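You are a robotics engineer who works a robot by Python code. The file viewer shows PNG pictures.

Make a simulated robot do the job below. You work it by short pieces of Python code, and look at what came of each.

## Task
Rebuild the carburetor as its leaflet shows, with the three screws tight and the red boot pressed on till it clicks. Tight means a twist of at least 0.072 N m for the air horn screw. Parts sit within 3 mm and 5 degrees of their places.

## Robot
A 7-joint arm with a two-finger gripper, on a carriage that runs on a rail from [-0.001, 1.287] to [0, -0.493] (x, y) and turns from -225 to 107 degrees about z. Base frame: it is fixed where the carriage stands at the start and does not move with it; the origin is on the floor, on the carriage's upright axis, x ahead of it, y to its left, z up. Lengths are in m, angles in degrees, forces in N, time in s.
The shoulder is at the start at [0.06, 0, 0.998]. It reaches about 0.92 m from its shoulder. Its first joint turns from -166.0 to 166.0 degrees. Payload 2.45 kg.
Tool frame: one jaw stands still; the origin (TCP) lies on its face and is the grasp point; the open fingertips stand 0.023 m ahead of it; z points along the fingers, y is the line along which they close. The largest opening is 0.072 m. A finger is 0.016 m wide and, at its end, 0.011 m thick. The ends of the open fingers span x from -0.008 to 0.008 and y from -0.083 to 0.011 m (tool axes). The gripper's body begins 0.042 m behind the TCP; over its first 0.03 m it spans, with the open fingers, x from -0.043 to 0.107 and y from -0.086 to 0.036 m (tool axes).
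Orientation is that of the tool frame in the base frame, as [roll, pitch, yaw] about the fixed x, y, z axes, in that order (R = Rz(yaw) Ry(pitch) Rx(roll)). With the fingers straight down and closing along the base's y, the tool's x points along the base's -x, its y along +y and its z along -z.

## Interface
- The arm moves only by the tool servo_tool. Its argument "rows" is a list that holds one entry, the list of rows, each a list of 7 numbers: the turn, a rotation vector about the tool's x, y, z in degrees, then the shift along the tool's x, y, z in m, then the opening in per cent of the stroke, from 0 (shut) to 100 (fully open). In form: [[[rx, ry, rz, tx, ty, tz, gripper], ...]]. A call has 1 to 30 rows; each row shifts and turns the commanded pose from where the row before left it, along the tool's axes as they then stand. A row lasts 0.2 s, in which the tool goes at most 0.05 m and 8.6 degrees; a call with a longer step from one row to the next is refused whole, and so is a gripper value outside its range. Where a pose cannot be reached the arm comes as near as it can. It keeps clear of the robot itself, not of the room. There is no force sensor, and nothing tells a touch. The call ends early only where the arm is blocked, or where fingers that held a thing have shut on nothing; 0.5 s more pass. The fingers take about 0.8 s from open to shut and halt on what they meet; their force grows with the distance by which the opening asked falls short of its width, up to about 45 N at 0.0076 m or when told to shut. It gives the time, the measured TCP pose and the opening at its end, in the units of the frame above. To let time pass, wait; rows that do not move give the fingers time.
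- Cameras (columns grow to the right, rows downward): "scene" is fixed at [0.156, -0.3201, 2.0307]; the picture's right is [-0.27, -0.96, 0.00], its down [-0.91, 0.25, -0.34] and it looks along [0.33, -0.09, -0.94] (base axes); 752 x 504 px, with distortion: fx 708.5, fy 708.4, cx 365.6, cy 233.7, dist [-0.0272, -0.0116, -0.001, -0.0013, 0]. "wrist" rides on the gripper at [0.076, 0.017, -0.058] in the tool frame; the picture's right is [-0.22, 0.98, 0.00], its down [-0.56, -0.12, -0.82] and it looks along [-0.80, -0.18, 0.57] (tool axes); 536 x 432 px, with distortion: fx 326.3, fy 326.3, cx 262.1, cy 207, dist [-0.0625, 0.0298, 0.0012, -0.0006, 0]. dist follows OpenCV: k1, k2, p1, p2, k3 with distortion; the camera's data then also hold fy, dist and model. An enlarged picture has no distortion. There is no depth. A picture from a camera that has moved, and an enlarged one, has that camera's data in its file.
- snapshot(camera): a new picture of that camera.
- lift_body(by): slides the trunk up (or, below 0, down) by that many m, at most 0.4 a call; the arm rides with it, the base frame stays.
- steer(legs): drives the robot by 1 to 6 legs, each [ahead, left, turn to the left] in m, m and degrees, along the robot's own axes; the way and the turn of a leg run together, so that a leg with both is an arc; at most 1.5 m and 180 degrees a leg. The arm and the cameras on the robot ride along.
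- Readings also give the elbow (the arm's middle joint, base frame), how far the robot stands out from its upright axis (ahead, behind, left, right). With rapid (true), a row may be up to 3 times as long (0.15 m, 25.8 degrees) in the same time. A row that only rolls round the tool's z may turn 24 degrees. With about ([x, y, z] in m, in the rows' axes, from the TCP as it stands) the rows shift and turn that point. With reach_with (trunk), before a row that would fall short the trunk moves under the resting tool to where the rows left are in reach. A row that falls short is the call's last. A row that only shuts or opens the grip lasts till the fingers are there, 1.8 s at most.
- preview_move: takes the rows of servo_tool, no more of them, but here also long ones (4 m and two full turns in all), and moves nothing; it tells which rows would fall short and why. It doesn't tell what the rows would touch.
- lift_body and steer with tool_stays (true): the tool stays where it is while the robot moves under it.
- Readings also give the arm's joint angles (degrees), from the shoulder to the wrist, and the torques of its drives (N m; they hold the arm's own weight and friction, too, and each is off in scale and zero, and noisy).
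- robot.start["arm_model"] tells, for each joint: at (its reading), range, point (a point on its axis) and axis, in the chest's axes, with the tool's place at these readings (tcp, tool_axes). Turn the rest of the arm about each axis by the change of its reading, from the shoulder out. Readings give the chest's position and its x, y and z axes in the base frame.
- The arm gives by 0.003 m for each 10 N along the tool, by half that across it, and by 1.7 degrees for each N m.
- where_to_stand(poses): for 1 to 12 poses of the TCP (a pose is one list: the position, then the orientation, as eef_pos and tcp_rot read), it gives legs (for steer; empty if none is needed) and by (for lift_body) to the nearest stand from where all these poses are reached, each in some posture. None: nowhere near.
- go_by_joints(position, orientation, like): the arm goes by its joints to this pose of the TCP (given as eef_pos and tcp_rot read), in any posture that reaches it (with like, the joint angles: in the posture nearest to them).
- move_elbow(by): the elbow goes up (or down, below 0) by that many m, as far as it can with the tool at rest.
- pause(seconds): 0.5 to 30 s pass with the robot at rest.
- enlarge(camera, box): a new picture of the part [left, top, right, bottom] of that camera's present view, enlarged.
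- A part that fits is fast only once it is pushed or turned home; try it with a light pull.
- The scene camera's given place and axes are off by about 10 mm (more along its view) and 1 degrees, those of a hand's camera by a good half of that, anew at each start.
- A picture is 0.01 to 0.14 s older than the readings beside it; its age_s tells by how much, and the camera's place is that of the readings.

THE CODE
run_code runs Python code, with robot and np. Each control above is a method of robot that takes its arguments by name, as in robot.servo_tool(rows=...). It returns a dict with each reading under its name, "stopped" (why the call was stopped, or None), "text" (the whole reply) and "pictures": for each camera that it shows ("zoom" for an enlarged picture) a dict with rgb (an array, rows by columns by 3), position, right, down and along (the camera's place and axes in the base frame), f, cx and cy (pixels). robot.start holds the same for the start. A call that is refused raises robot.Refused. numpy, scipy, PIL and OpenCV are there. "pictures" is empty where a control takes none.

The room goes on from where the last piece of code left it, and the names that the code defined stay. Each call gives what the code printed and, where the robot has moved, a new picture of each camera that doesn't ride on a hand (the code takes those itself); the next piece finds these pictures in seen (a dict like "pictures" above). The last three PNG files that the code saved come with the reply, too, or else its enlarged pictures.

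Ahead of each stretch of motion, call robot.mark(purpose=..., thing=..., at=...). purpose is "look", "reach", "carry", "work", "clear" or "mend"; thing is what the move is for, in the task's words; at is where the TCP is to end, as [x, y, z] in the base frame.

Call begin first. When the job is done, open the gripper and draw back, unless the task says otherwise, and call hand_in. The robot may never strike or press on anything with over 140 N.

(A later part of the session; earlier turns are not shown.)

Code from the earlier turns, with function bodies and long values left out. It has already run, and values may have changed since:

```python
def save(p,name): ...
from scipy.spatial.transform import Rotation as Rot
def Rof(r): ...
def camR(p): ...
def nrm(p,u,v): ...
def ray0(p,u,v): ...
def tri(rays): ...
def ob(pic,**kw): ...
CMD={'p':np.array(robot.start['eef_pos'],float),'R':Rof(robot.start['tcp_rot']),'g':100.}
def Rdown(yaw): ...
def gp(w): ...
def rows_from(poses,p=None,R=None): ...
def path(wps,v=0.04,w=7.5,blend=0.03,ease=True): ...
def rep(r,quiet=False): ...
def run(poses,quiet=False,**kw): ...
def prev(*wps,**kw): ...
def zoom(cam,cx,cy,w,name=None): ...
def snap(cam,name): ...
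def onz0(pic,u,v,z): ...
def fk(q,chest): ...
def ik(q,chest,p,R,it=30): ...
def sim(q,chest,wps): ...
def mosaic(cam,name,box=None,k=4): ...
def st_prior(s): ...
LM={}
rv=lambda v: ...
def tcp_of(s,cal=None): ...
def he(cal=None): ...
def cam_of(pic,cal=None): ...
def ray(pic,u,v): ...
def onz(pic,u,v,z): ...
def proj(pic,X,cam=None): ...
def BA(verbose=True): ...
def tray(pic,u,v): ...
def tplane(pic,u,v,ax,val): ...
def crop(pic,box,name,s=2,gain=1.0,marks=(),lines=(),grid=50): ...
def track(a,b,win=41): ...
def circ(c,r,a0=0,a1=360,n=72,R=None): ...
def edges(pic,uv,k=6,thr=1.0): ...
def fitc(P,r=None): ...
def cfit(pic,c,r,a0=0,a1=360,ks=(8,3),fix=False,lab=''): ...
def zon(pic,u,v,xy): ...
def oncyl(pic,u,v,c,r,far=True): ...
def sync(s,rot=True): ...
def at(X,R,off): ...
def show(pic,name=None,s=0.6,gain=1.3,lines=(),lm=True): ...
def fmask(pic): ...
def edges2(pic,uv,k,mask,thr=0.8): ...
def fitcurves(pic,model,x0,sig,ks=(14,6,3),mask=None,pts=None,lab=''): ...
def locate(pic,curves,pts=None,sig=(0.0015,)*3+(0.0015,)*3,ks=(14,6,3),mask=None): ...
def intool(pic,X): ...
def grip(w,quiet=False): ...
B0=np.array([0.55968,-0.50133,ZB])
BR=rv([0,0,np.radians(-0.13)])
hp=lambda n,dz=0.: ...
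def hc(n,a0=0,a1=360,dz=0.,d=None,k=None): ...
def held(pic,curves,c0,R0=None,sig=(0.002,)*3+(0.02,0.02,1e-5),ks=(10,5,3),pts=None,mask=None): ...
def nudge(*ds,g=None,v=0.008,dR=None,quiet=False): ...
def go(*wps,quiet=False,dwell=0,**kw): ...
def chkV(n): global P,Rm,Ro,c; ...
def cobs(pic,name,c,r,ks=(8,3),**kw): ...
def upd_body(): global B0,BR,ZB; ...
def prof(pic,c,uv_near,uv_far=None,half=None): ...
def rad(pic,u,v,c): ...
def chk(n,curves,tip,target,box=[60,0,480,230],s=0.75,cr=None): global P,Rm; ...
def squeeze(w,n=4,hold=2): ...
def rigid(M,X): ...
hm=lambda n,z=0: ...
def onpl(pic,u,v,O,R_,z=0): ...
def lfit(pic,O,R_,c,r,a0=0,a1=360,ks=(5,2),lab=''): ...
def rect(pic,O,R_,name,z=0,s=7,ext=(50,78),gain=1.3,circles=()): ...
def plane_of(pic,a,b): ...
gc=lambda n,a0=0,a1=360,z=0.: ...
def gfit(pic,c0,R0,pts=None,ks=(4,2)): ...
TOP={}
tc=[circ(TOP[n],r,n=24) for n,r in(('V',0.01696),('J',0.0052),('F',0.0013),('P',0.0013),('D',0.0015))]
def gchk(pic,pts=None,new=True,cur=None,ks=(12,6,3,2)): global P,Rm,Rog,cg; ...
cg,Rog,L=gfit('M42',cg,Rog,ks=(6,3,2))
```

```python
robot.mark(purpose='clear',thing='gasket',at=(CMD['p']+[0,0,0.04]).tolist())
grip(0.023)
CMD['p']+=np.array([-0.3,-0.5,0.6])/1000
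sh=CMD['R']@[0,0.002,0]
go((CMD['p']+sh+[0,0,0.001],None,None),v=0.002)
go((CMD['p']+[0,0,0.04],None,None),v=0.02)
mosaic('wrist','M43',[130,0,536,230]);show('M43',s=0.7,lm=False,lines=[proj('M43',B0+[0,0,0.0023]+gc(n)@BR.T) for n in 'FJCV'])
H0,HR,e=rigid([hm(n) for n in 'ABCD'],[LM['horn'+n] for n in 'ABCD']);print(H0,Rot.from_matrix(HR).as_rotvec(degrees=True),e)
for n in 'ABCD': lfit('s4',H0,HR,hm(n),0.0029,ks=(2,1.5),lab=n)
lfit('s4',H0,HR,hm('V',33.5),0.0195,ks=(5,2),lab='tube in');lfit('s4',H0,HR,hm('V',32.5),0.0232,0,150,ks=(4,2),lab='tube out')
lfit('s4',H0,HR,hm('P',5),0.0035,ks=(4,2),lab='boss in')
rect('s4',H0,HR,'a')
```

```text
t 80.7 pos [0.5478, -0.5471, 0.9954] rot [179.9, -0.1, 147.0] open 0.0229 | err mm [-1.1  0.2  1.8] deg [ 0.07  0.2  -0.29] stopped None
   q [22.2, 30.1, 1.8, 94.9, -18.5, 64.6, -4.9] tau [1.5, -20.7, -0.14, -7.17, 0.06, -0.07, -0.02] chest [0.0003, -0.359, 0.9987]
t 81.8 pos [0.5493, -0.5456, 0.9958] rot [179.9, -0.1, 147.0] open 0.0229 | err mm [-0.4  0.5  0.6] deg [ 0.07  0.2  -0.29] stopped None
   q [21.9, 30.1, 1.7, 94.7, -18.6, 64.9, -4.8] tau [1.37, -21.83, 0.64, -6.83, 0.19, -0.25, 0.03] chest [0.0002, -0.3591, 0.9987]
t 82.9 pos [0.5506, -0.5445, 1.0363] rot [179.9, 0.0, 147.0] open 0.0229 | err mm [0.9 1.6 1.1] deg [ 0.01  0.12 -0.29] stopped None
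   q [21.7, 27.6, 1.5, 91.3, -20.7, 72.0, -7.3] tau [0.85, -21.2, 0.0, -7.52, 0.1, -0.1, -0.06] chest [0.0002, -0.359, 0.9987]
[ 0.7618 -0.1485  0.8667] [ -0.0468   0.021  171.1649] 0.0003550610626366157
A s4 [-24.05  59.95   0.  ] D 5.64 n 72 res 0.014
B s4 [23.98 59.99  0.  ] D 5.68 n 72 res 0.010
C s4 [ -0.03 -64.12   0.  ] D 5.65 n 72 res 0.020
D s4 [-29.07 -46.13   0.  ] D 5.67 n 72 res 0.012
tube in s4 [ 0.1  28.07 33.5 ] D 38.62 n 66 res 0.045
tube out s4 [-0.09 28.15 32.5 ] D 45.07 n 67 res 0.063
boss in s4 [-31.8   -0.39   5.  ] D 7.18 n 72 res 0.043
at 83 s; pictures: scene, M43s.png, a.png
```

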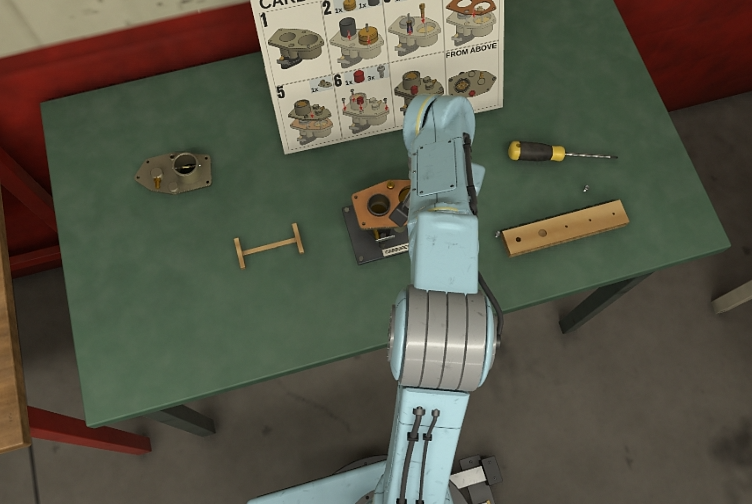

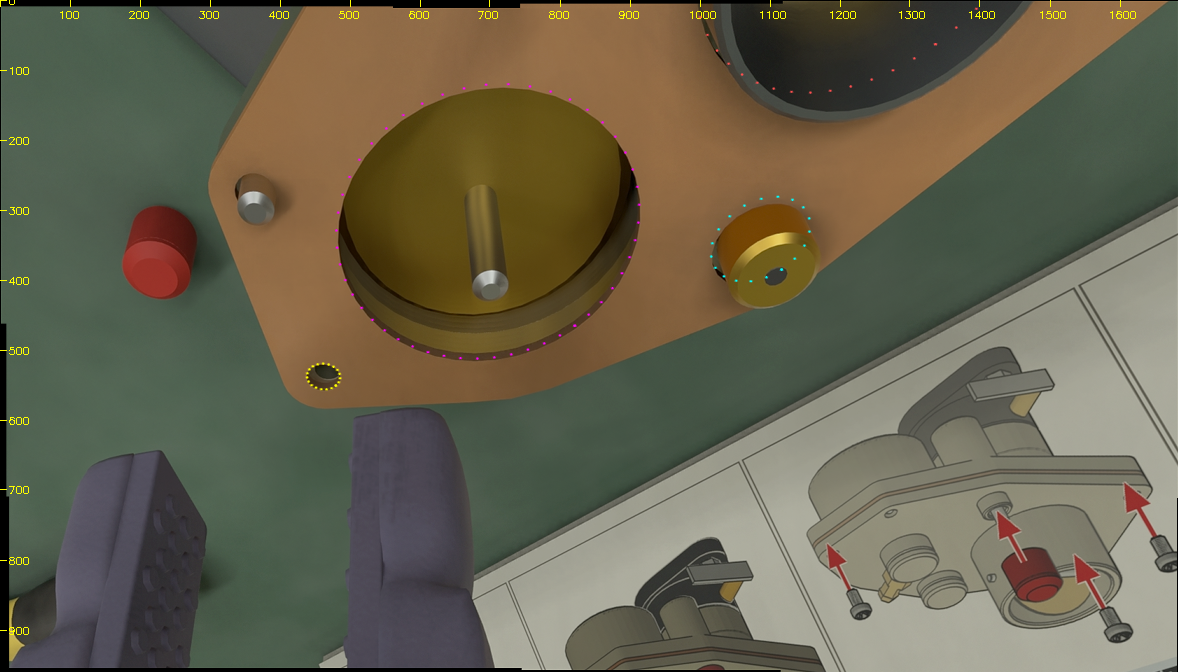

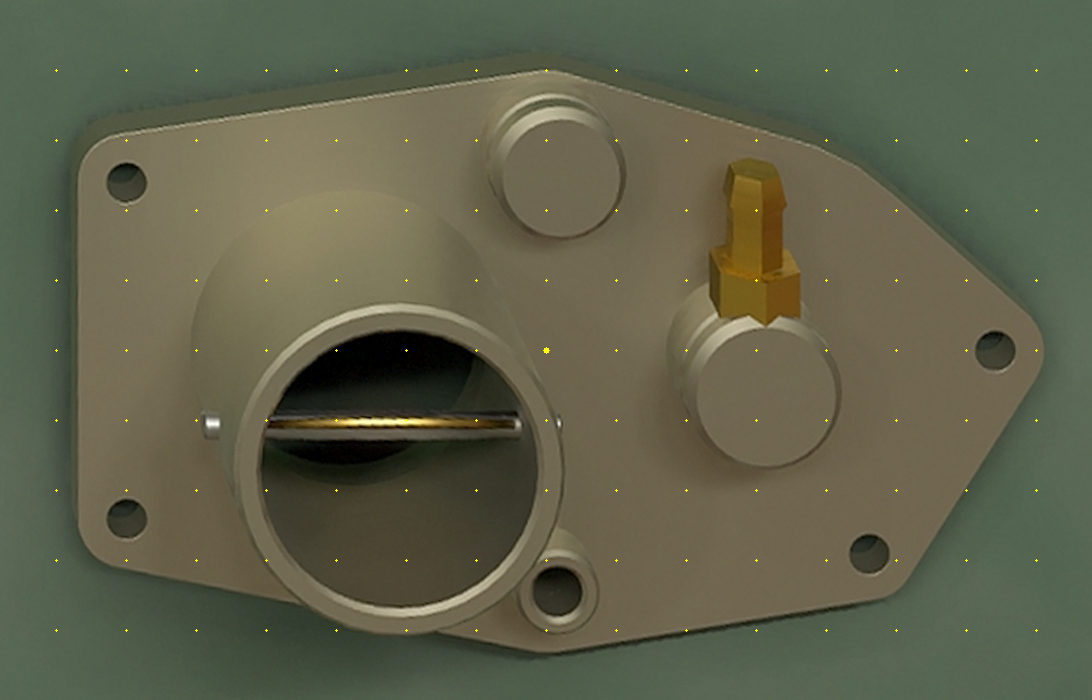

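```python
Rh=np.array([[0,1,0],[1,0,0],[0,0,-1.]])   # tool axes in the horn's frame
HR=rv([0,0,np.radians(171.17)]);Rt=HR@Rh
gH=at(H0+HR@hm('V',33.5),Rt,[0,-0.0238,-0.003]);print(gH)
wps=[([0.63,-0.36,1.05],Rdown(205),gp(0.058)),(gH+[0,0,0.10],Rt,None),(gH+[0,0,0.037],Rt,None)]
r=prev(*wps,blend=0.05);prev(*wps,(gH,Rt,None),blend=0.05)
if 'every row' in r['text']:
    robot.mark(purpose='reach',thing='air horn',at=gH.tolist())
    go(*wps,blend=0.05,w=8.3,dwell=1)
    mosaic('wrist','M44');show('M44');zoom('scene',396,205,100,'z5')
```

```text
[ 0.734  -0.1725  0.8972]
19 rows: every row is in reach
20 rows: every row is in reach
t 86.6 pos [0.7372, -0.1699, 0.9322] rot [179.9, 0.2, -98.7] open 0.0583 | err mm [ 3.2  2.6 -2. ] deg [0.21 0.07 0.13] stopped None
   q [-8.7, 63.7, 22.9, 41.0, -48.8, 93.3, -85.5] tau [1.14, -31.13, 2.26, -7.96, 0.2, -0.4, 0.09] chest [-0.0002, -0.3583, 0.9984]
at 87 s; pictures: scene, M44s.png, z5.png
```

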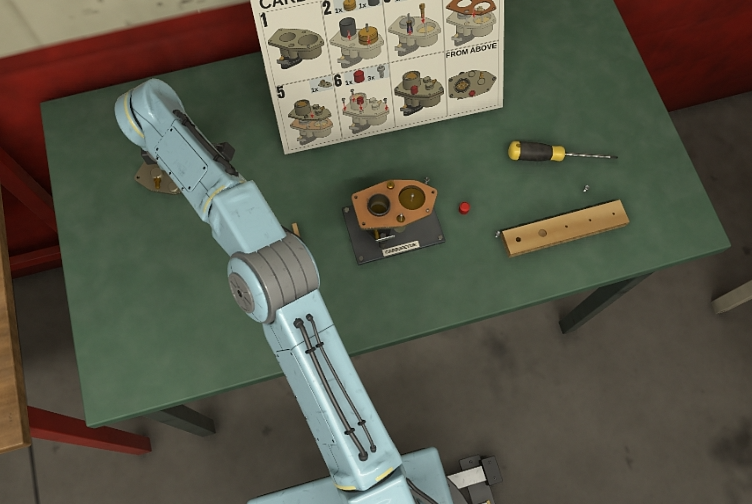

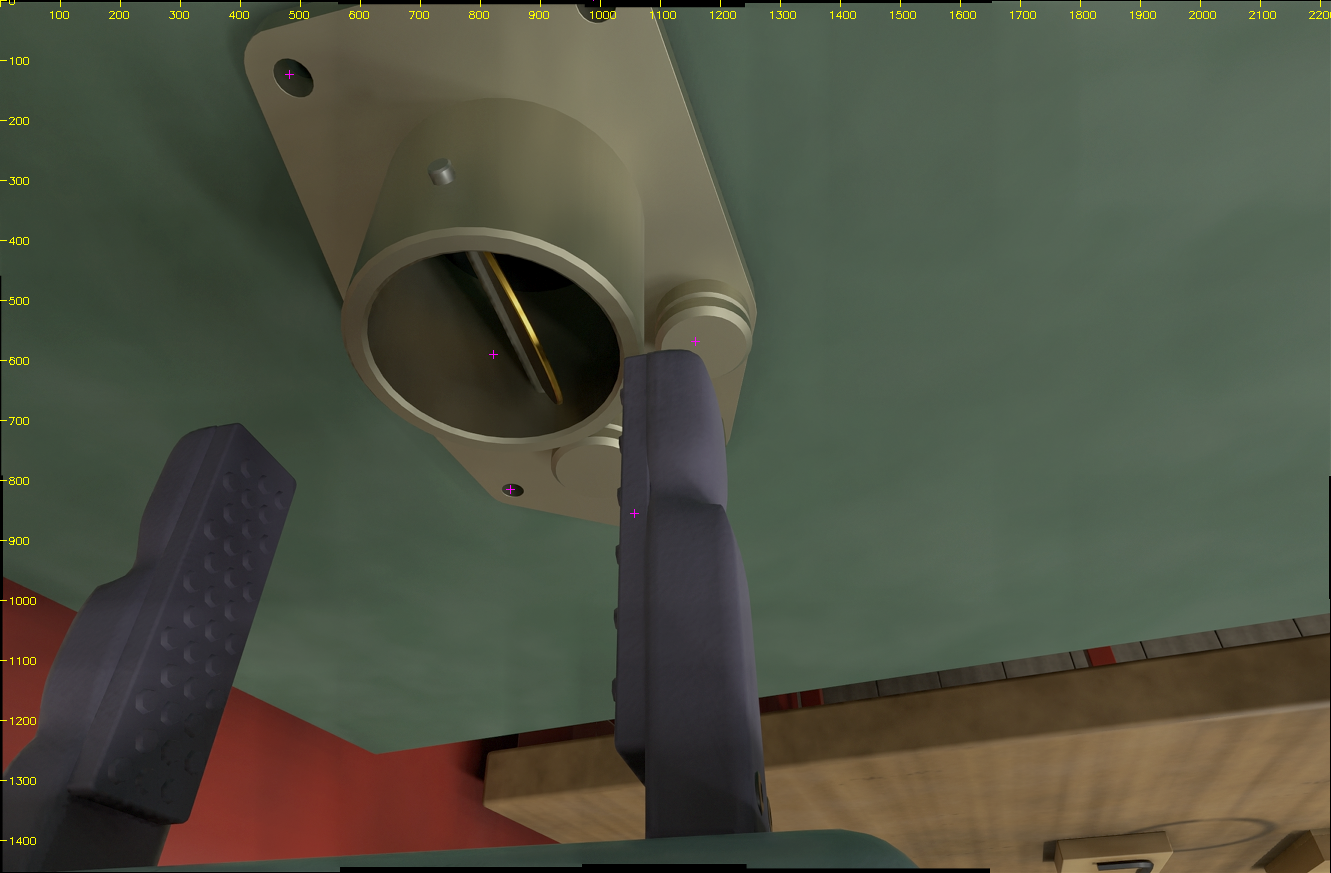

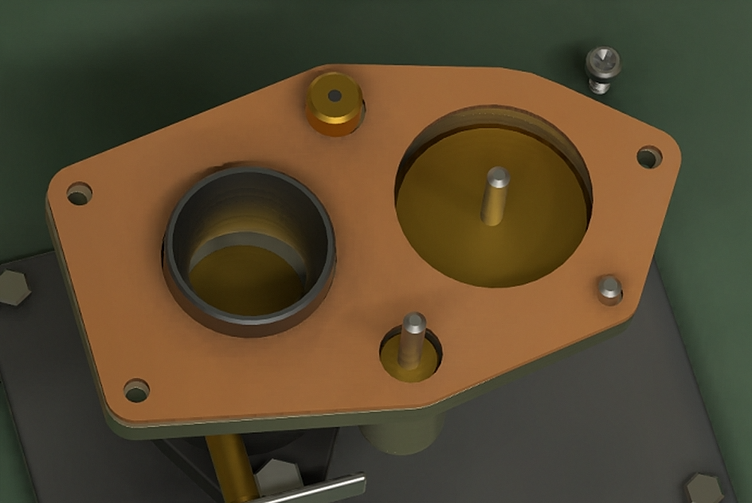

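```python
def seg(a,b,n=20): return np.linspace(a,b,n)
hh=lambda n,a0=0,a1=360: circ(hm(n),0.00283,a0,a1,n=24)
hcs0=[hh('A'),hh('D'),hh('B')]
P,Rm=locate('M44',[H0+c_@HR.T for c_ in hcs0],dict(hornA=(489,130),hornD=(854,817)),ks=(4,2))
for h in(33.5,34,34.5):
    lfit('M44',H0,HR,hm('V',h),0.0193,ks=(6,2),lab='tube in');lfit('s4',H0,HR,hm('V',h),0.0193,ks=(3,2),lab='tube in')
lfit('M44',H0,HR,hm('V',33),0.02275,0,170,ks=(4,2),lab='tube out')
for h in(6,7,8): lfit('M44',H0,HR,hm('J',h),0.0083,10,190,ks=(5,2),lab='cap');lfit('s4',H0,HR,hm('J',h),0.0083,ks=(3,2),lab='cap')
print(intool('M44',H0+HR@hm('V',34)))
for n in 'ABC': lfit('z5',B0+[0,0,0.0023],BR,hm(n),0.0028,ks=(4,2),lab='gasket '+n)
```

```text
locate fit [(19, 0.25), (24, 0.22), (9, 0.31)] sd [0.11 0.08 0.17 1.13 1.39 0.72]
  TCP [ 737.27 -170.55  932.73] [179.95   0.08 -98.8 ] vs reading [ 0.3  -0.47 -0.08] [-0.03  0.01 -0.06] vs cmd [ 3.23  1.94 -1.44]
tube in M44 [ 0.06 28.27 33.5 ] D 38.36 n 70 res 0.028
tube in s4 [ 0.11 28.07 33.5 ] D 38.62 n 67 res 0.043
tube in M44 [ 0.29 28.7  34.  ] D 38.14 n 69 res 0.013
tube in s4 [ 0.37 28.17 34.  ] D 38.61 n 66 res 0.037
tube in M44 [ 0.02 28.15 34.5 ] D 39.11 n 41 res 0.053
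tube in s4 [ 0.63 28.27 34.5 ] D 38.58 n 67 res 0.053
tube out M44 [-0.18 27.85 33.  ] D 46.07 n 65 res 0.014
cap M44 [29.14 -0.84  6.  ] D 17.75 n 49 res 0.059
cap s4 [28.71 -0.26  6.  ] D 17.85 n 47 res 0.062
cap M44 [29.05  0.64  7.  ] D 16.61 n 46 res 0.065
cap s4 [27.97 -0.52  7.  ] D 16.60 n 72 res 0.015
cap M44 [28.83 -0.89  8.  ] D 16.69 n 66 res 0.014
cap s4 [28.45 -0.29  8.  ] D 16.59 n 71 res 0.001
[ 0.0025 -0.0209  0.032 ]
gasket A z5 [-23.25  59.61   0.  ] D 5.69 n 72 res 0.010
gasket B z5 [24.73 59.16  0.  ] D 5.68 n 72 res 0.015
gasket C z5 [ -0.5  -64.51   0.  ] D 5.66 n 72 res 0.004
at 87 s; pictures: none, as the robot has not moved
```

```python
sync('M44',rot=False)
nudge(Rt@[2.5,3.2,5],Rt@[0,0,30.8],v=0.010,g=gp(0.054))
squeeze(0.036)
hcs=[hh('A'),hh('B'),circ(hm('V',33.2),0.01928,n=60),circ(hm('J',9),0.0083,40,170,n=20)]
mosaic('wrist','M45',[60,0,380,280])
ch,Roh,L=held('M45',hcs,np.array([0,-0.0222,-0.003])-Rh.T@hm('V',33.2),Rh.T,sig=(0.002,)*3+(0.01,)*3,ks=(14,8,4,2))
print(Rot.from_matrix(Roh@Rh).as_rotvec(degrees=True),ch+Roh@hm('V',33.2))
show('M45',s=0.8,lines=L,lm=False)
```

```text
sync M44 true-cmd mm [ 3.23  1.94 -1.44] deg [0.08 0.04 0.03]
t 88.2 pos [0.7325, -0.1732, 0.8973] rot [-180.0, 0.1, -98.8] open 0.0544 | err mm [-1.2 -0.7  0.4] deg [ 0.1  -0.02  0.03] stopped None
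   q [-7.3, 64.2, 23.5, 46.6, -47.1, 86.1, -81.3] tau [0.85, -30.34, 3.15, -7.75, 0.12, -0.24, 0.03] chest [-0.0001, -0.3583, 0.9984]
t 89.9 pos [0.7327, -0.1738, 0.8983] rot [-179.9, 0.1, -98.8] open 0.0449 | err mm [-1.  -1.3  1.4] deg [ 0.08 -0.11  0.03] stopped None
   q [-7.4, 64.1, 23.5, 46.7, -47.1, 86.0, -81.1] tau [1.27, -31.05, 3.1, -7.37, 0.37, -0.36, 0.02] chest [-0.0002, -0.3582, 0.9984]
held fit [(5, 0.61), (5, 0.18), (20, 0.59), (1, 0.09)] sd [0.1  0.19 0.12 5.18 2.17 4.01]
  in tool [-26.84 -21.71  28.21] tilt [ 0.8  -1.04  0.14]
[ 0.795  -1.0365  0.1366] [ 0.0018 -0.0212 -0.0045]
at 90 s; pictures: scene, M45s.png
```

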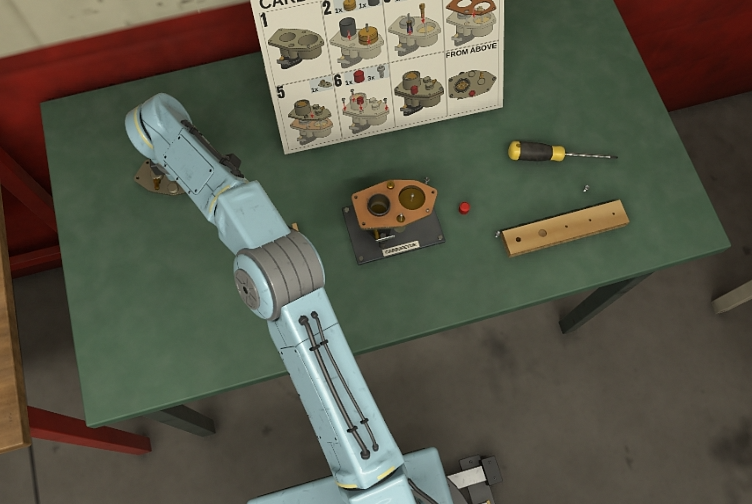

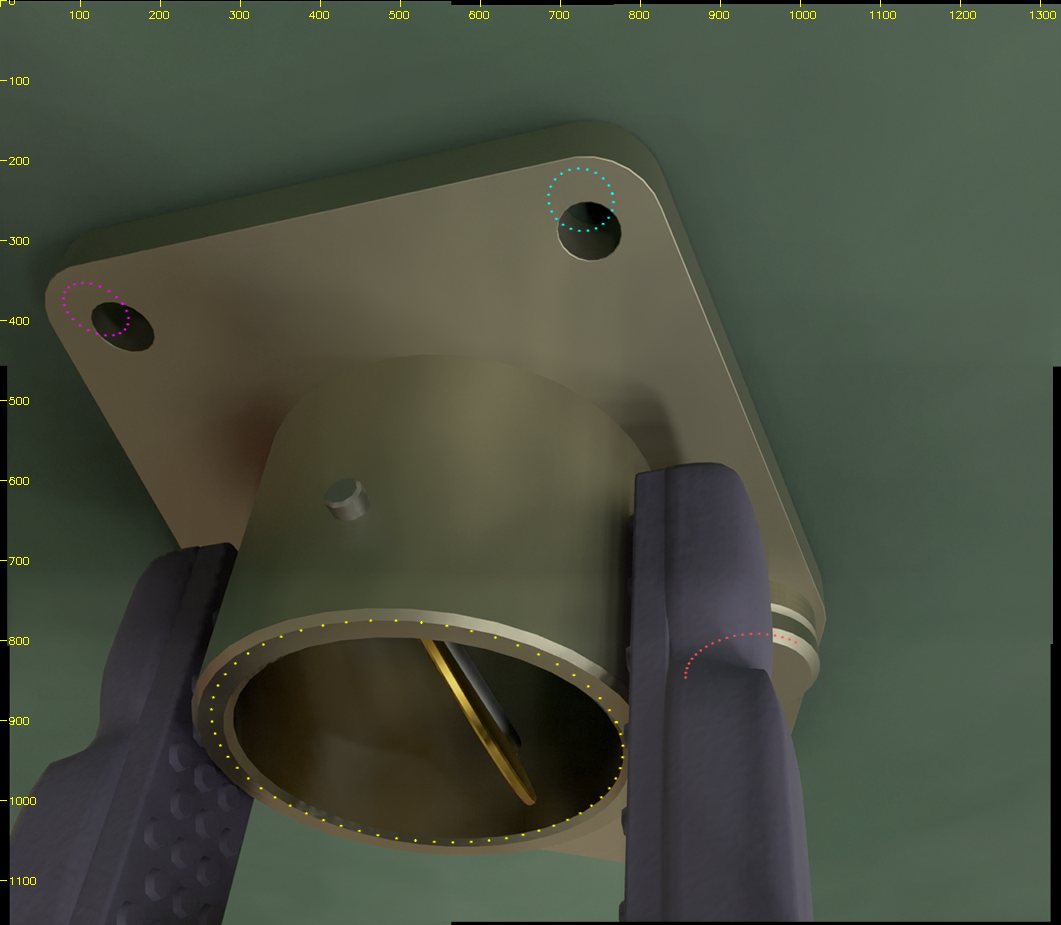

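```python
hcs=hcs[:3]
ch,Roh,L=held('M45',hcs,np.array([-0.002,-0.0222,-0.003])-Rh.T@hm('V',33.2),Rh.T,sig=(0.002,)*3+(0.005,0.005,0.03),ks=(5,3,2),pts=[(hm('A'),(153,408)),(hm('B'),(737,288))])
print(Rot.from_matrix(Roh@Rh).as_rotvec(degrees=True),ch+Roh@hm('V',33.2))
Rp=BR@Roh.T;tH=B0+[0,0,0.0083]-Rp@ch;print(tH,Rot.from_matrix(Rp).as_euler('xyz',degrees=True))
robot.mark(purpose='carry',thing='air horn',at=tH.tolist())
go((CMD['p']+[-0.004,0,0.03],None,None),v=0.015)
mosaic('wrist','M46',[60,0,380,280])
ch,Roh,L=held('M46',hcs,ch,Roh,sig=(0.002,)*3+(0.02,0.02,0.03),ks=(8,4,2))
print(Rot.from_matrix(Roh@Rh).as_rotvec(degrees=True),ch+Roh@hm('V',33.2))
show('M46',s=0.8,lines=L,lm=False)
```

```text
held fit [(24, 0.26), (19, 0.45), (34, 0.48)] sd [0.06 0.13 0.08 1.81 1.68 1.75]
  in tool [-30.36 -22.2   31.  ] tilt [-0.37  0.19  0.34]
[-0.3714  0.1854  0.3354] [-0.0025 -0.0223 -0.0023]
[ 0.5823 -0.4705  1.0101] [-179.6281    0.1843   90.2445]
t 91.0 pos [0.7265, -0.1741, 0.9278] rot [179.9, 0.0, -99.1] open 0.0449 | err mm [-3.2 -1.6  0.9] deg [ 0.02  0.1  -0.27] stopped None
   q [-7.6, 61.6, 23.1, 46.6, -47.3, 89.3, -82.7] tau [0.1, -32.56, 2.92, -8.54, 0.27, -0.32, 0.05] chest [-0.0001, -0.3582, 0.9984]
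held fit [(24, 0.44), (24, 0.69), (34, 0.47)] sd [0.07 0.13 0.09 2.05 1.64 1.99]
  in tool [-30.31 -22.08  31.  ] tilt [-0.07  0.06 -0.05]
[-0.4366  0.241   0.2811] [-0.0025 -0.0222 -0.0023]
at 91 s; pictures: scene, M46s.png
```

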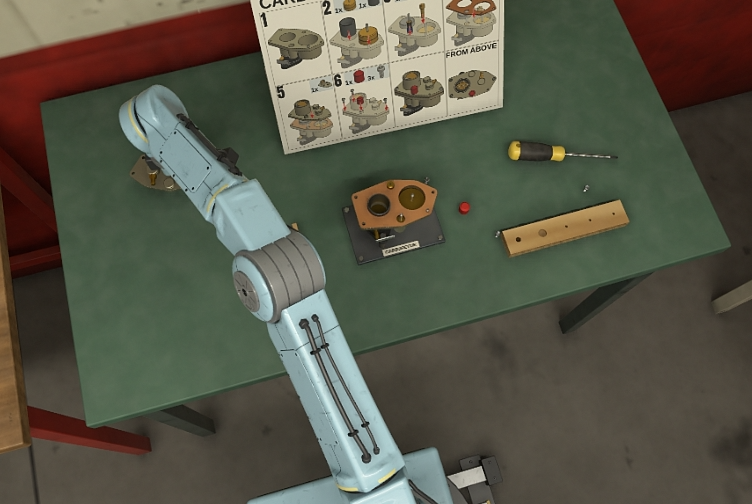

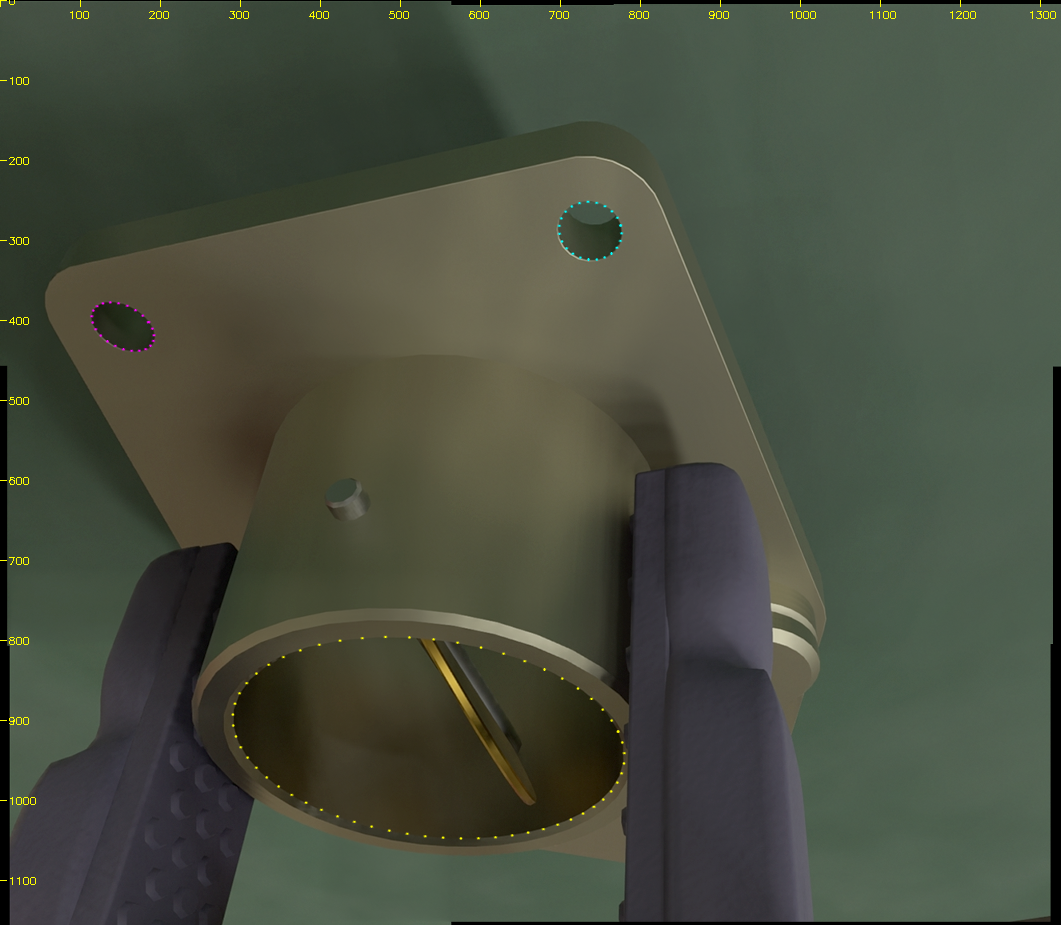

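```python
Roh=rv(np.radians([0.2,-0.1,0]))@Roh
Rp=BR@Roh.T;tH=B0+[0,0,0.0083]-Rp@ch
CMD['p']+=np.array([-3.0,-1.8,0.8])/1000
wps=[([0.68,-0.21,1.03],Rdown(228),None),([0.61,-0.37,1.075],Rdown(140),None),(tH+[0,0,0.06],Rp,None),(tH+[0,0,0.025],Rp,None)]
prev(*wps,blend=0.03)
go(*wps,blend=0.03,v=0.03,w=8,dwell=1)
mosaic('wrist','M47',[0,0,536,280])
zoom('scene',396,205,125,'z6')
Gp0=B0+BR@[0.0001,-0.00055,0.0023];GpR=BR@rv([0,0,np.radians(-0.55)])
show('M47',lines=[proj('M47',Gp0+gc(n)@GpR.T) for n in 'AB'])
```

```text
26 rows: every row is in reach
t 96.3 pos [0.5821, -0.4688, 1.0352] rot [-179.6, 0.1, 90.2] open 0.0449 | err mm [-0.1  1.8  0.1] deg [0.04 0.16 0.01] stopped None
   q [6.2, 29.1, -8.2, 88.9, -16.4, 73.9, 53.6] tau [0.43, -23.11, -0.69, -8.15, 0.14, 0.07, 0.07] chest [-0.0001, -0.3583, 0.9979]
at 96 s; pictures: scene, z6.png, M47s.png
```

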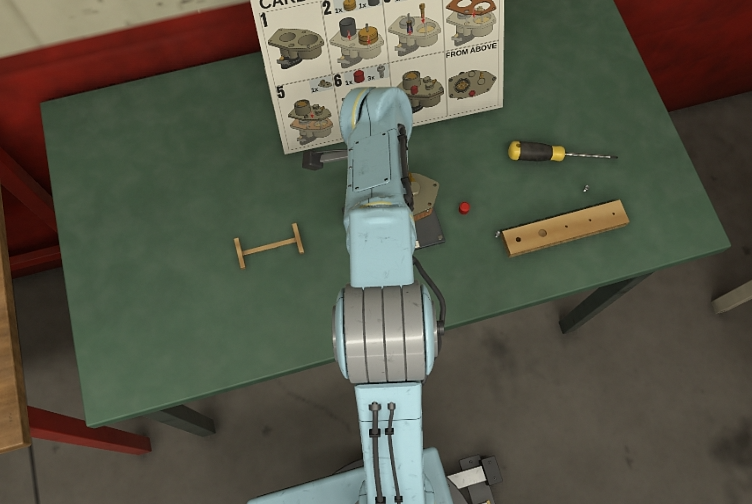

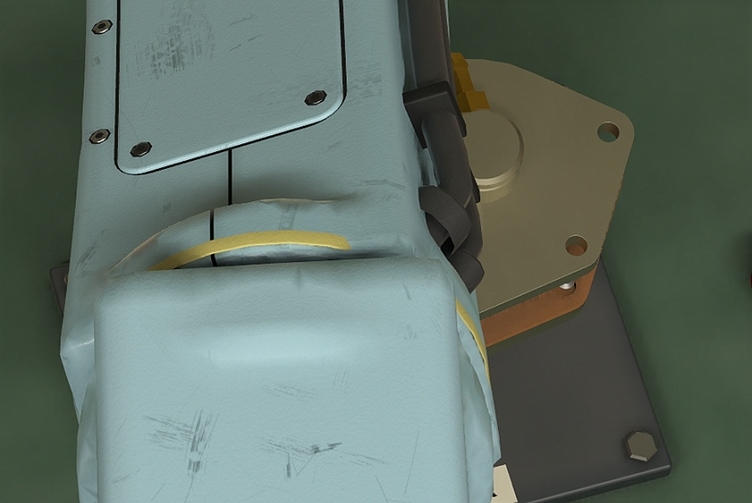

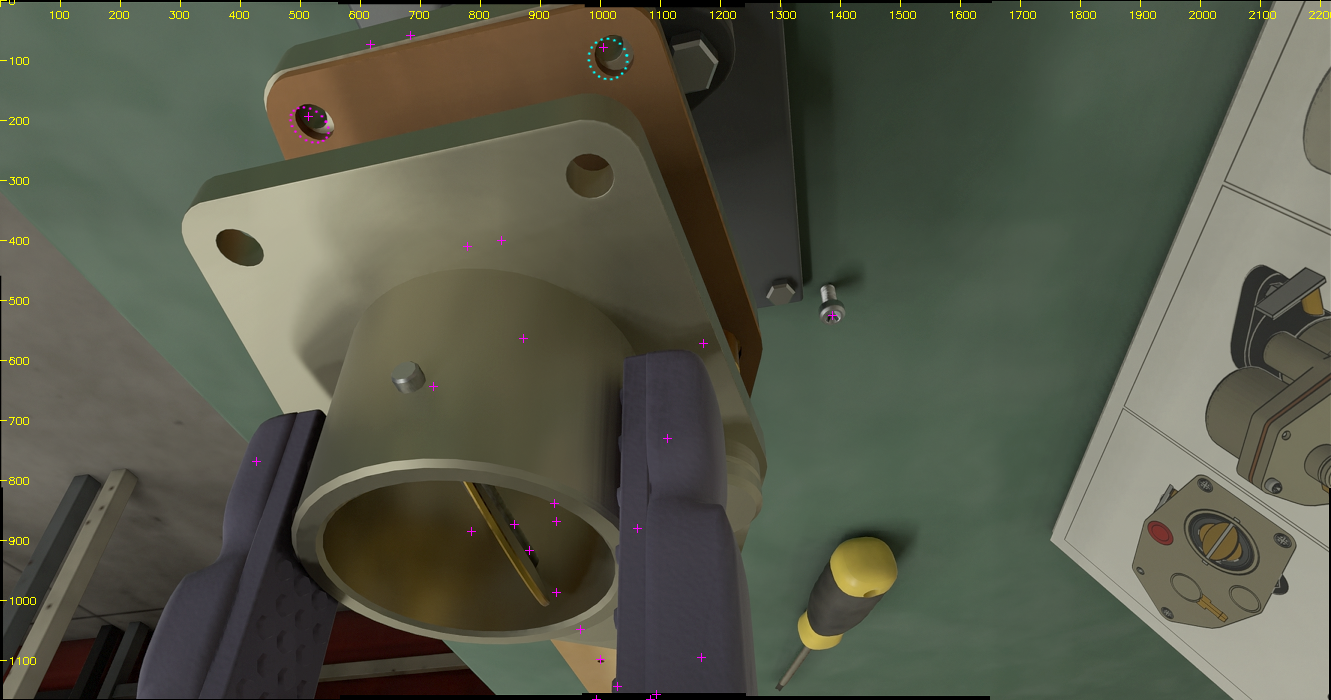

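```python
TG=0.002
gh={n:B0+[0,0,TG]+BR@lfit('z5',B0+[0,0,TG],BR,hm(n),0.0028,ks=(4,2),lab='gasket '+n)[0] for n in 'ABC'}
def hchk(pic,zp,hints=None,new=True,extra=()):
    global P,Rm,ch,Roh
    if new: mosaic('wrist',pic,[60,0,400,280]);zoom('scene',425,195,70,zp)
    c1,R1,L=held(pic,hcs,ch,Roh,sig=(0.001,)*3+(0.002,0.003,0.003),ks=(5,3,2))
    cur=[circ(gh[n],0.00282,n=24) for n in 'AB']+list(extra)
    P,Rm=locate(pic,cur,hints,ks=(4,2) if hints else (14,7,3,2))
    O=P+Rm@c1;Rw=Rm@R1
    for n in 'ABPDC': print(n,np.round((O+Rw@hm(n,-6)-hp(n))*1000,2),end='  ')
    print('rot',Rot.from_matrix(Rw@BR.T).as_rotvec(degrees=True))
    for n in 'CD':
        c_,_=cfit(zp,O+Rw@hm(n),0.00283,ks=(8,4,2),lab=n);print('   scene says',n,np.round((c_-hp(n))*1000-[0,0,6],2))
    show(pic,s=0.7,lines=[proj(pic,c_) for c_ in cur]+L,lm=False)
hchk('M47','z6',{tuple(gh['A']):(524,204),tuple(gh['B']):(1023,95),'screw1':(1387,526)},False)
```

```text
gasket A z5 [-23.15  59.58   0.  ] D 5.68 n 72 res 0.017
gasket B z5 [24.85 59.14  0.  ] D 5.67 n 58 res 0.022
gasket C z5 [ -0.38 -64.57   0.  ] D 5.65 n 72 res 0.006
held fit [(24, 0.63), (24, 0.48), (35, 0.28)] sd [0.06 0.1  0.07 1.3  1.48 1.43]
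  in tool [-30.33 -22.22  31.02] tilt [-0.04  0.1   0.06]
locate fit [(23, 0.26), (23, 0.34)] sd [0.1  0.1  0.16 1.18 1.2  0.89]
  TCP [ 581.56 -470.18 1035.51] [-179.54    0.16   90.25] vs reading [-0.79 -0.29 -0.16] [ 0.06 -0.05  0.08] vs cmd [-0.6   0.44  0.38]
A [-0.84  0.39 27.92]  B [-0.84  0.39 27.76]  P [-0.85  0.39 27.86]  D [-0.85  0.39 27.79]  C [-0.85  0.39 27.67]  rot [ 0.0782  0.187  -0.0039]
C z6 [ 558.33 -564.92 1004.67] D 5.68 n 72 res 0.063
   scene says C [-1.62  0.16 27.67]
D z6 [ 529.43 -546.81 1004.79] D 5.69 n 72 res 0.001
   scene says D [-1.55  0.22 27.79]
at 96 s; pictures: M47s.png
```

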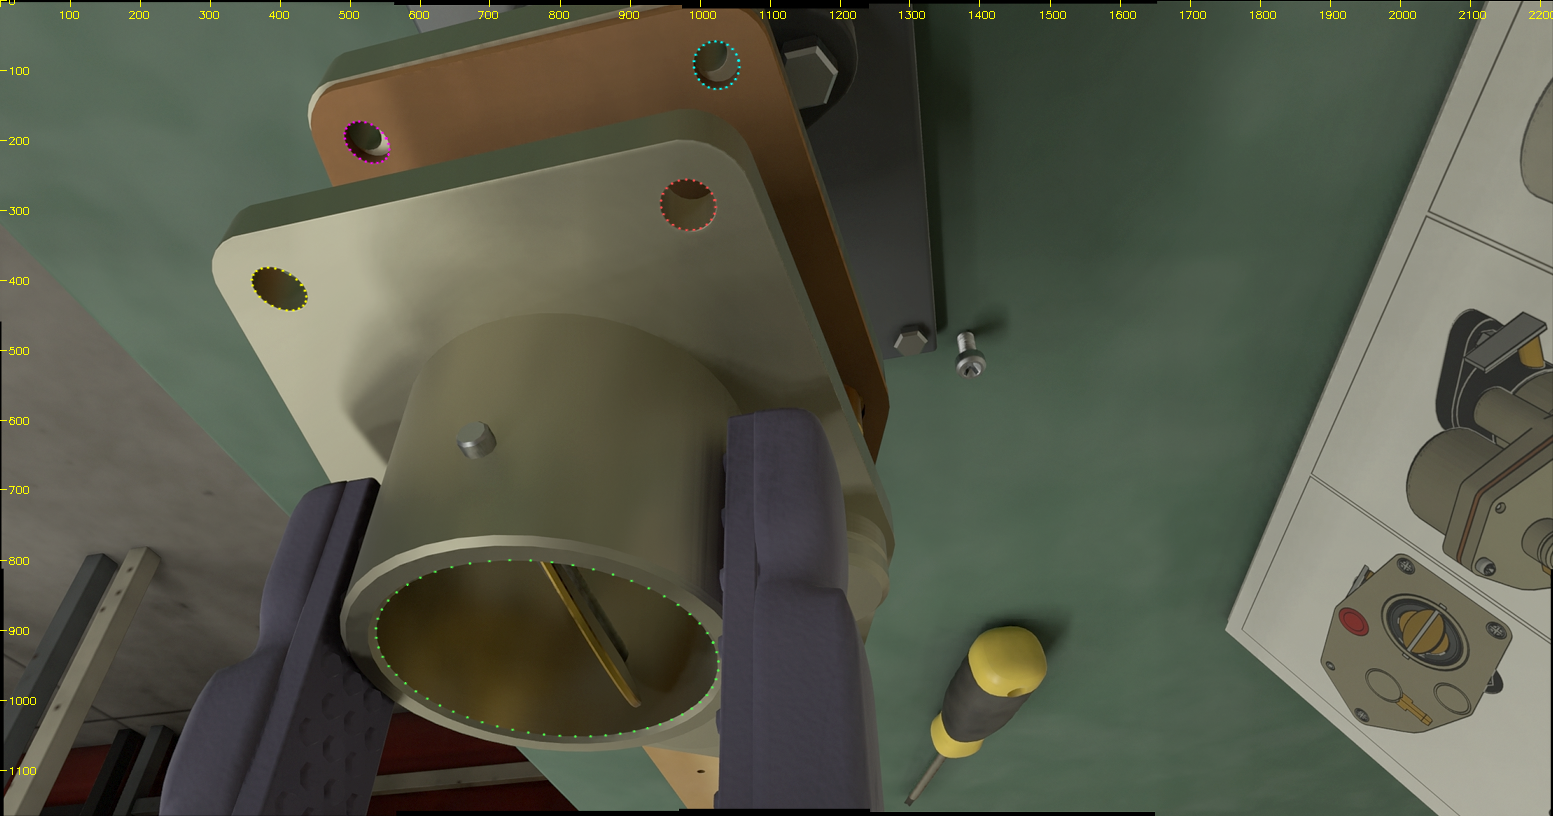

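```python
nudge([1.1,-0.4,-3],[0,0,-6],v=0.003)
hchk('M48','z7')
```

```text
t 97.7 pos [0.584, -0.47, 1.0258] rot [-179.5, 0.1, 90.2] open 0.0449 | err mm [ 0.7  1.  -0.3] deg [0.04 0.26 0.01] stopped None
   q [6.3, 29.9, -8.2, 89.3, -15.7, 72.5, 54.0] tau [0.57, -23.15, -0.59, -7.85, 0.21, -0.05, 0.07] chest [-0.0002, -0.3583, 0.9979]
held fit [(24, 0.6), (24, 0.38), (35, 0.28)] sd [0.06 0.1  0.07 1.31 1.48 1.42]
  in tool [-30.34 -22.24  31.03] tilt [-0.04  0.1   0.07]
locate fit [(16, 0.26), (15, 0.26)] sd [0.1  0.12 0.2  1.5  1.43 1.15]
  TCP [ 583.51 -470.44 1026.1 ] [-179.52    0.21   90.16] vs reading [ 0.06 -0.26 -0.31] [-0.    0.01  0.03] vs cmd [ 0.25  0.58 -0.03]
A [ 1.14  0.17 18.48]  B [ 1.14  0.08 18.32]  P [ 1.03  0.18 18.48]  D [ 0.95  0.18 18.45]  C [ 0.92  0.12 18.34]  rot [ 0.0294  0.1973 -0.102 ]
C z7 [ 560.33 -565.11  995.33] D 5.71 n 72 res 0.037
   scene says C [ 0.38 -0.04 18.34]
D z7 [ 531.44 -547.    995.44] D 5.73 n 72 res 0.004
   scene says D [ 0.46  0.03 18.44]
at 98 s; pictures: scene, z7.png, M48s.png
```

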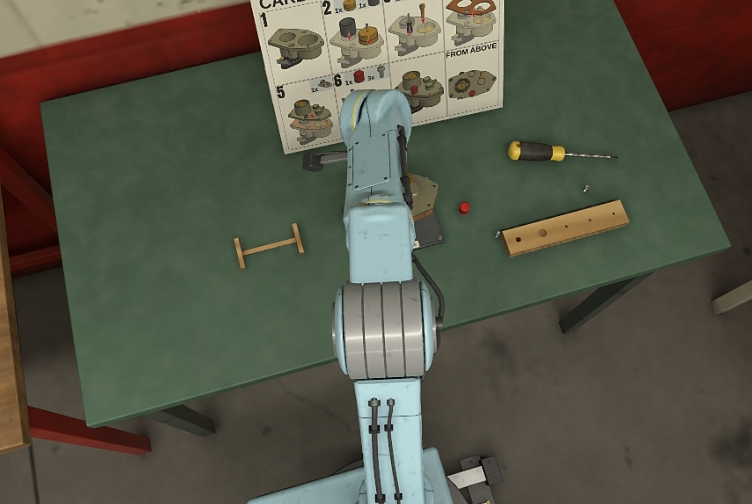

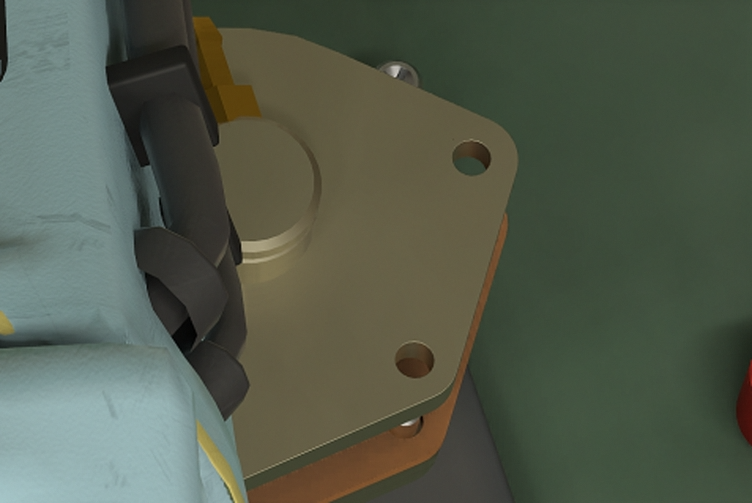

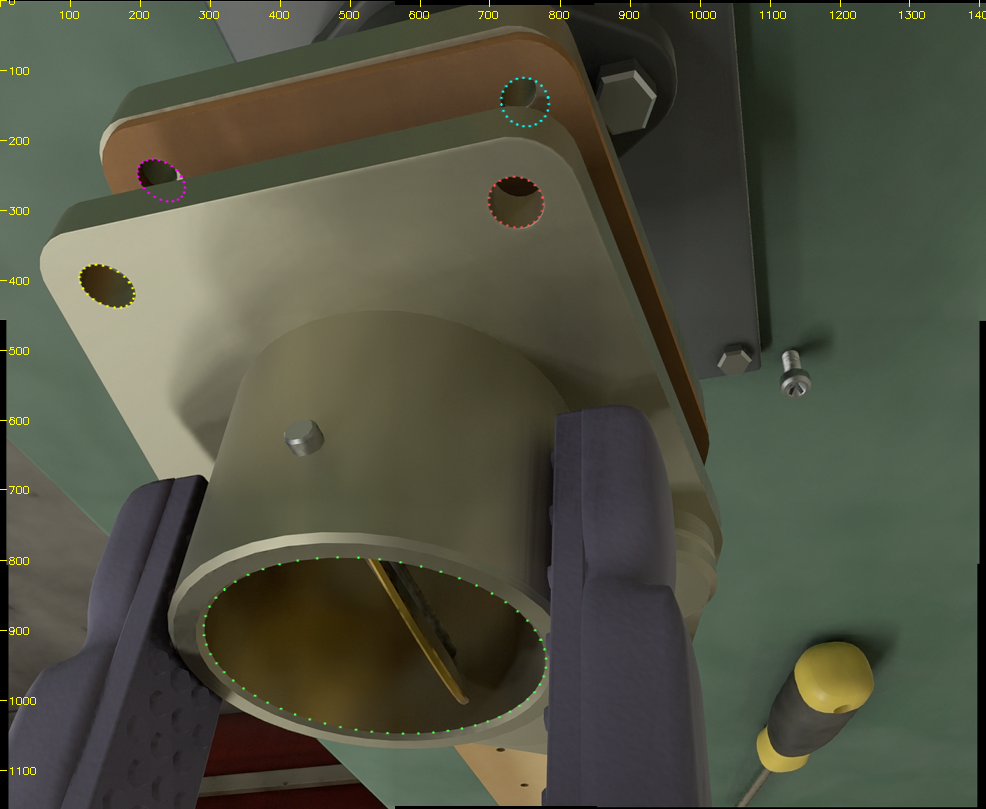

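```python
zf=onpl('M48',400,78.5,B0,BR[:,[2,0,1]],0.067)[0];print('flange bottom',zf)
ext=[B0+c_@BR.T for c_ in(seg([-0.024,0.067,zf],[0.024,0.067,zf],30),circ(hm('A')+[0,0,zf],0.007,90,130,n=12),circ(hm('A'),0.007,150,190,n=15),circ(hm('B')+[0,0,zf],0.007,0,90,n=20))]
ext.append(circ(LM['screw1'],0.0036,n=16))
nudge([-0.6,-0.3,-2],[0,0,-5.2],v=0.002)
mosaic('wrist','M49',[60,0,400,280]);zoom('scene',425,195,70,'z7')
def hchk(pic,zp,new=True):
    global P,Rm
    if new: mosaic('wrist',pic,[60,0,400,280]);zoom('scene',425,195,70,zp)
    c1,R1,L=held(pic,hcs,ch,Roh,sig=(0.001,)*3+(0.002,0.01,0.003),ks=(5,3,2))
    P,Rm=locate(pic,ext[:4],None,ks=(14,7,3,2),sig=(0.001,0.001,0.0006)+(0.001,)*3)
    O=P+Rm@c1;Rw=Rm@R1
    for n in 'ABPDC': print(n,np.round((O+Rw@hm(n,-6)-hp(n))*1000,2),end='  ')
    print('rot',Rot.from_matrix(Rw@BR.T).as_rotvec(degrees=True))
    for n in 'CD':
        c_,_=cfit(zp,O+Rw@hm(n),0.00283,ks=(8,4,2),lab=n);print('   scene says',n,np.round((c_-hp(n))*1000-[0,0,6],2))
    show(pic,s=0.7,lines=[proj(pic,c_) for c_ in ext]+L,lm=False)
hchk('M49','z7',False)
```

```text
flange bottom -0.006478085788686888
t 99.4 pos [0.5841, -0.4702, 1.0193] rot [-179.6, 0.1, 90.2] open 0.0449 | err mm [1.4 1.1 0.4] deg [0.04 0.16 0.01] stopped None
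   q [6.3, 30.2, -8.2, 90.0, -15.2, 71.2, 54.3] tau [1.14, -22.38, -0.71, -8.5, 0.05, 0.0, -0.03] chest [-0.0001, -0.3583, 0.9979]
held fit [(22, 0.41), (24, 0.41), (34, 0.28)] sd [0.06 0.1  0.08 1.31 1.66 1.41]
  in tool [-30.33 -22.23  31.06] tilt [-0.04  0.15  0.07]
locate fit [(30, 0.01), (4, 1.0), (7, 0.77), (20, 0.2)] sd [0.07 0.08 0.18 1.   0.96 0.77]
  TCP [ 582.58 -471.33 1019.54] [-179.54    0.1    90.14] vs reading [-0.69 -0.36  0.15] [-0.   -0.   -0.01] vs cmd [-0.08 -0.02  0.61]
A [ 0.24 -0.63 11.98]  B [ 0.24 -0.73 11.84]  P [ 0.1  -0.61 11.81]  D [ 0.   -0.61 11.65]  C [-0.04 -0.68 11.5 ]  rot [ 0.1901  0.176  -0.1257]
C z7 [ 559.87 -565.63  988.5 ] D 5.71 n 72 res 0.002
   scene says C [-0.08 -0.55 11.5 ]
D z7 [ 530.96 -547.5   988.65] D 5.71 n 72 res 0.038
   scene says D [-0.02 -0.47 11.65]
at 99 s; pictures: scene, z7.png, M49s.png
```

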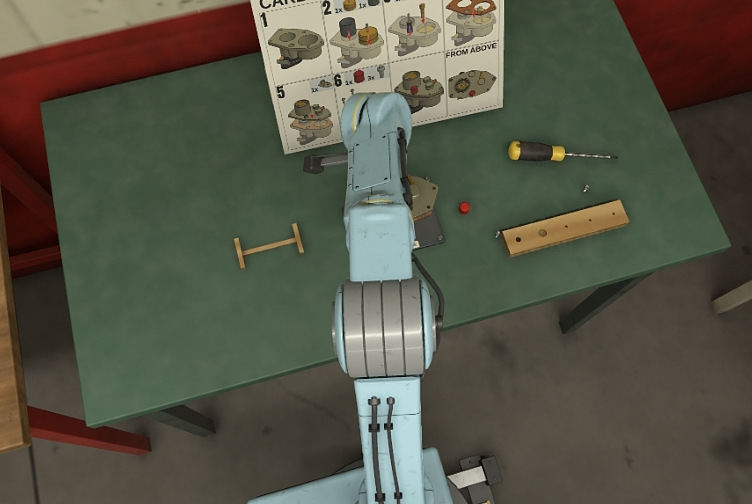

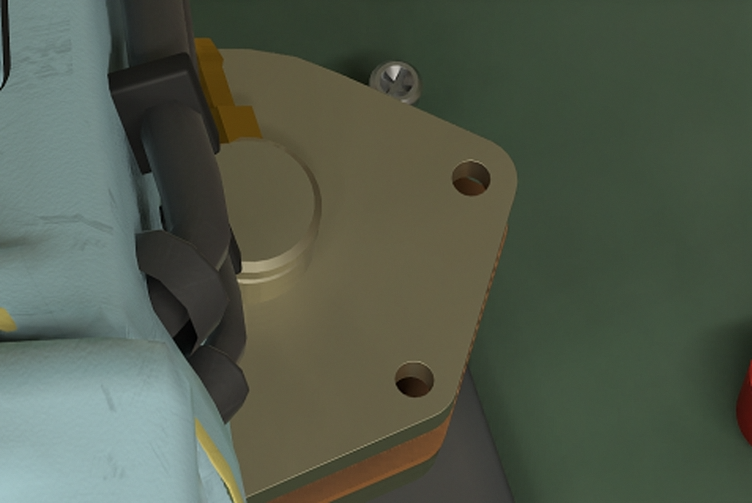

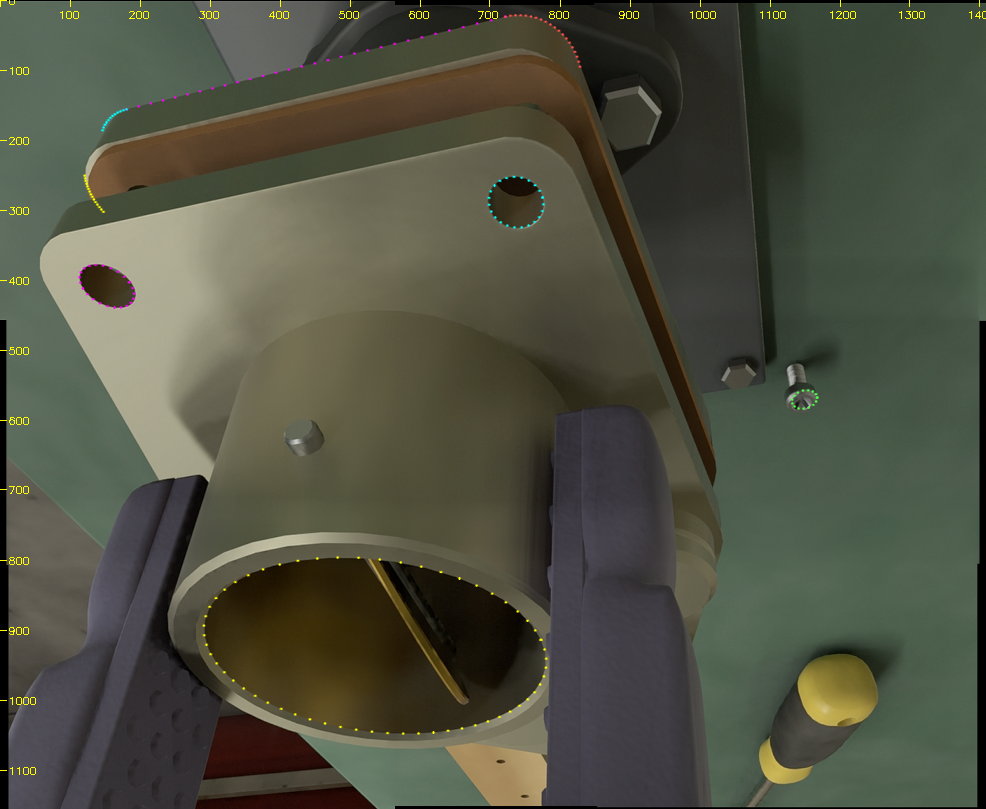

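```python
nudge([-0.1,0.15,-6.3],v=0.002)
hchk('M50','z7')
```

```text
t 100.5 pos [0.5841, -0.4701, 1.0131] rot [-179.5, 0.1, 90.2] open 0.0449 | err mm [1.5 1.1 0.5] deg [0.04 0.26 0.01] stopped None
   q [6.3, 30.7, -8.2, 90.3, -14.8, 70.2, 54.6] tau [0.66, -22.59, -0.54, -8.37, 0.09, 0.09, 0.08] chest [-0.0001, -0.3583, 0.9979]
held fit [(24, 0.51), (21, 0.49), (27, 0.24)] sd [0.07 0.1  0.08 1.56 1.78 1.45]
  in tool [-30.36 -22.26  31.06] tilt [-0.05  0.12  0.09]
locate fit [(29, 0.02), (4, 1.39), (7, 0.7), (20, 0.27)] sd [0.07 0.08 0.17 1.   0.96 0.77]
  TCP [ 583.47 -471.44 1013.56] [-179.53    0.11   90.19] vs reading [ 0.17 -0.96  0.72] [ 0.   -0.   -0.02] vs cmd [ 0.91 -0.28  0.93]
A [ 1.08 -0.81  5.98]  B [ 1.08 -0.89  5.82]  P [ 0.98 -0.8   5.85]  D [ 0.91 -0.8   5.73]  C [ 0.88 -0.85  5.58]  rot [ 0.1447  0.1881 -0.0942]
C z7 [ 560.65 -565.64  982.58] D 5.69 n 72 res 0.037
   scene says C [ 0.71 -0.56  5.58]
D z7 [ 531.74 -547.51  982.72] D 5.73 n 72 res 0.035
   scene says D [ 0.77 -0.48  5.73]
at 101 s; pictures: scene, z7.png, M50s.png
```

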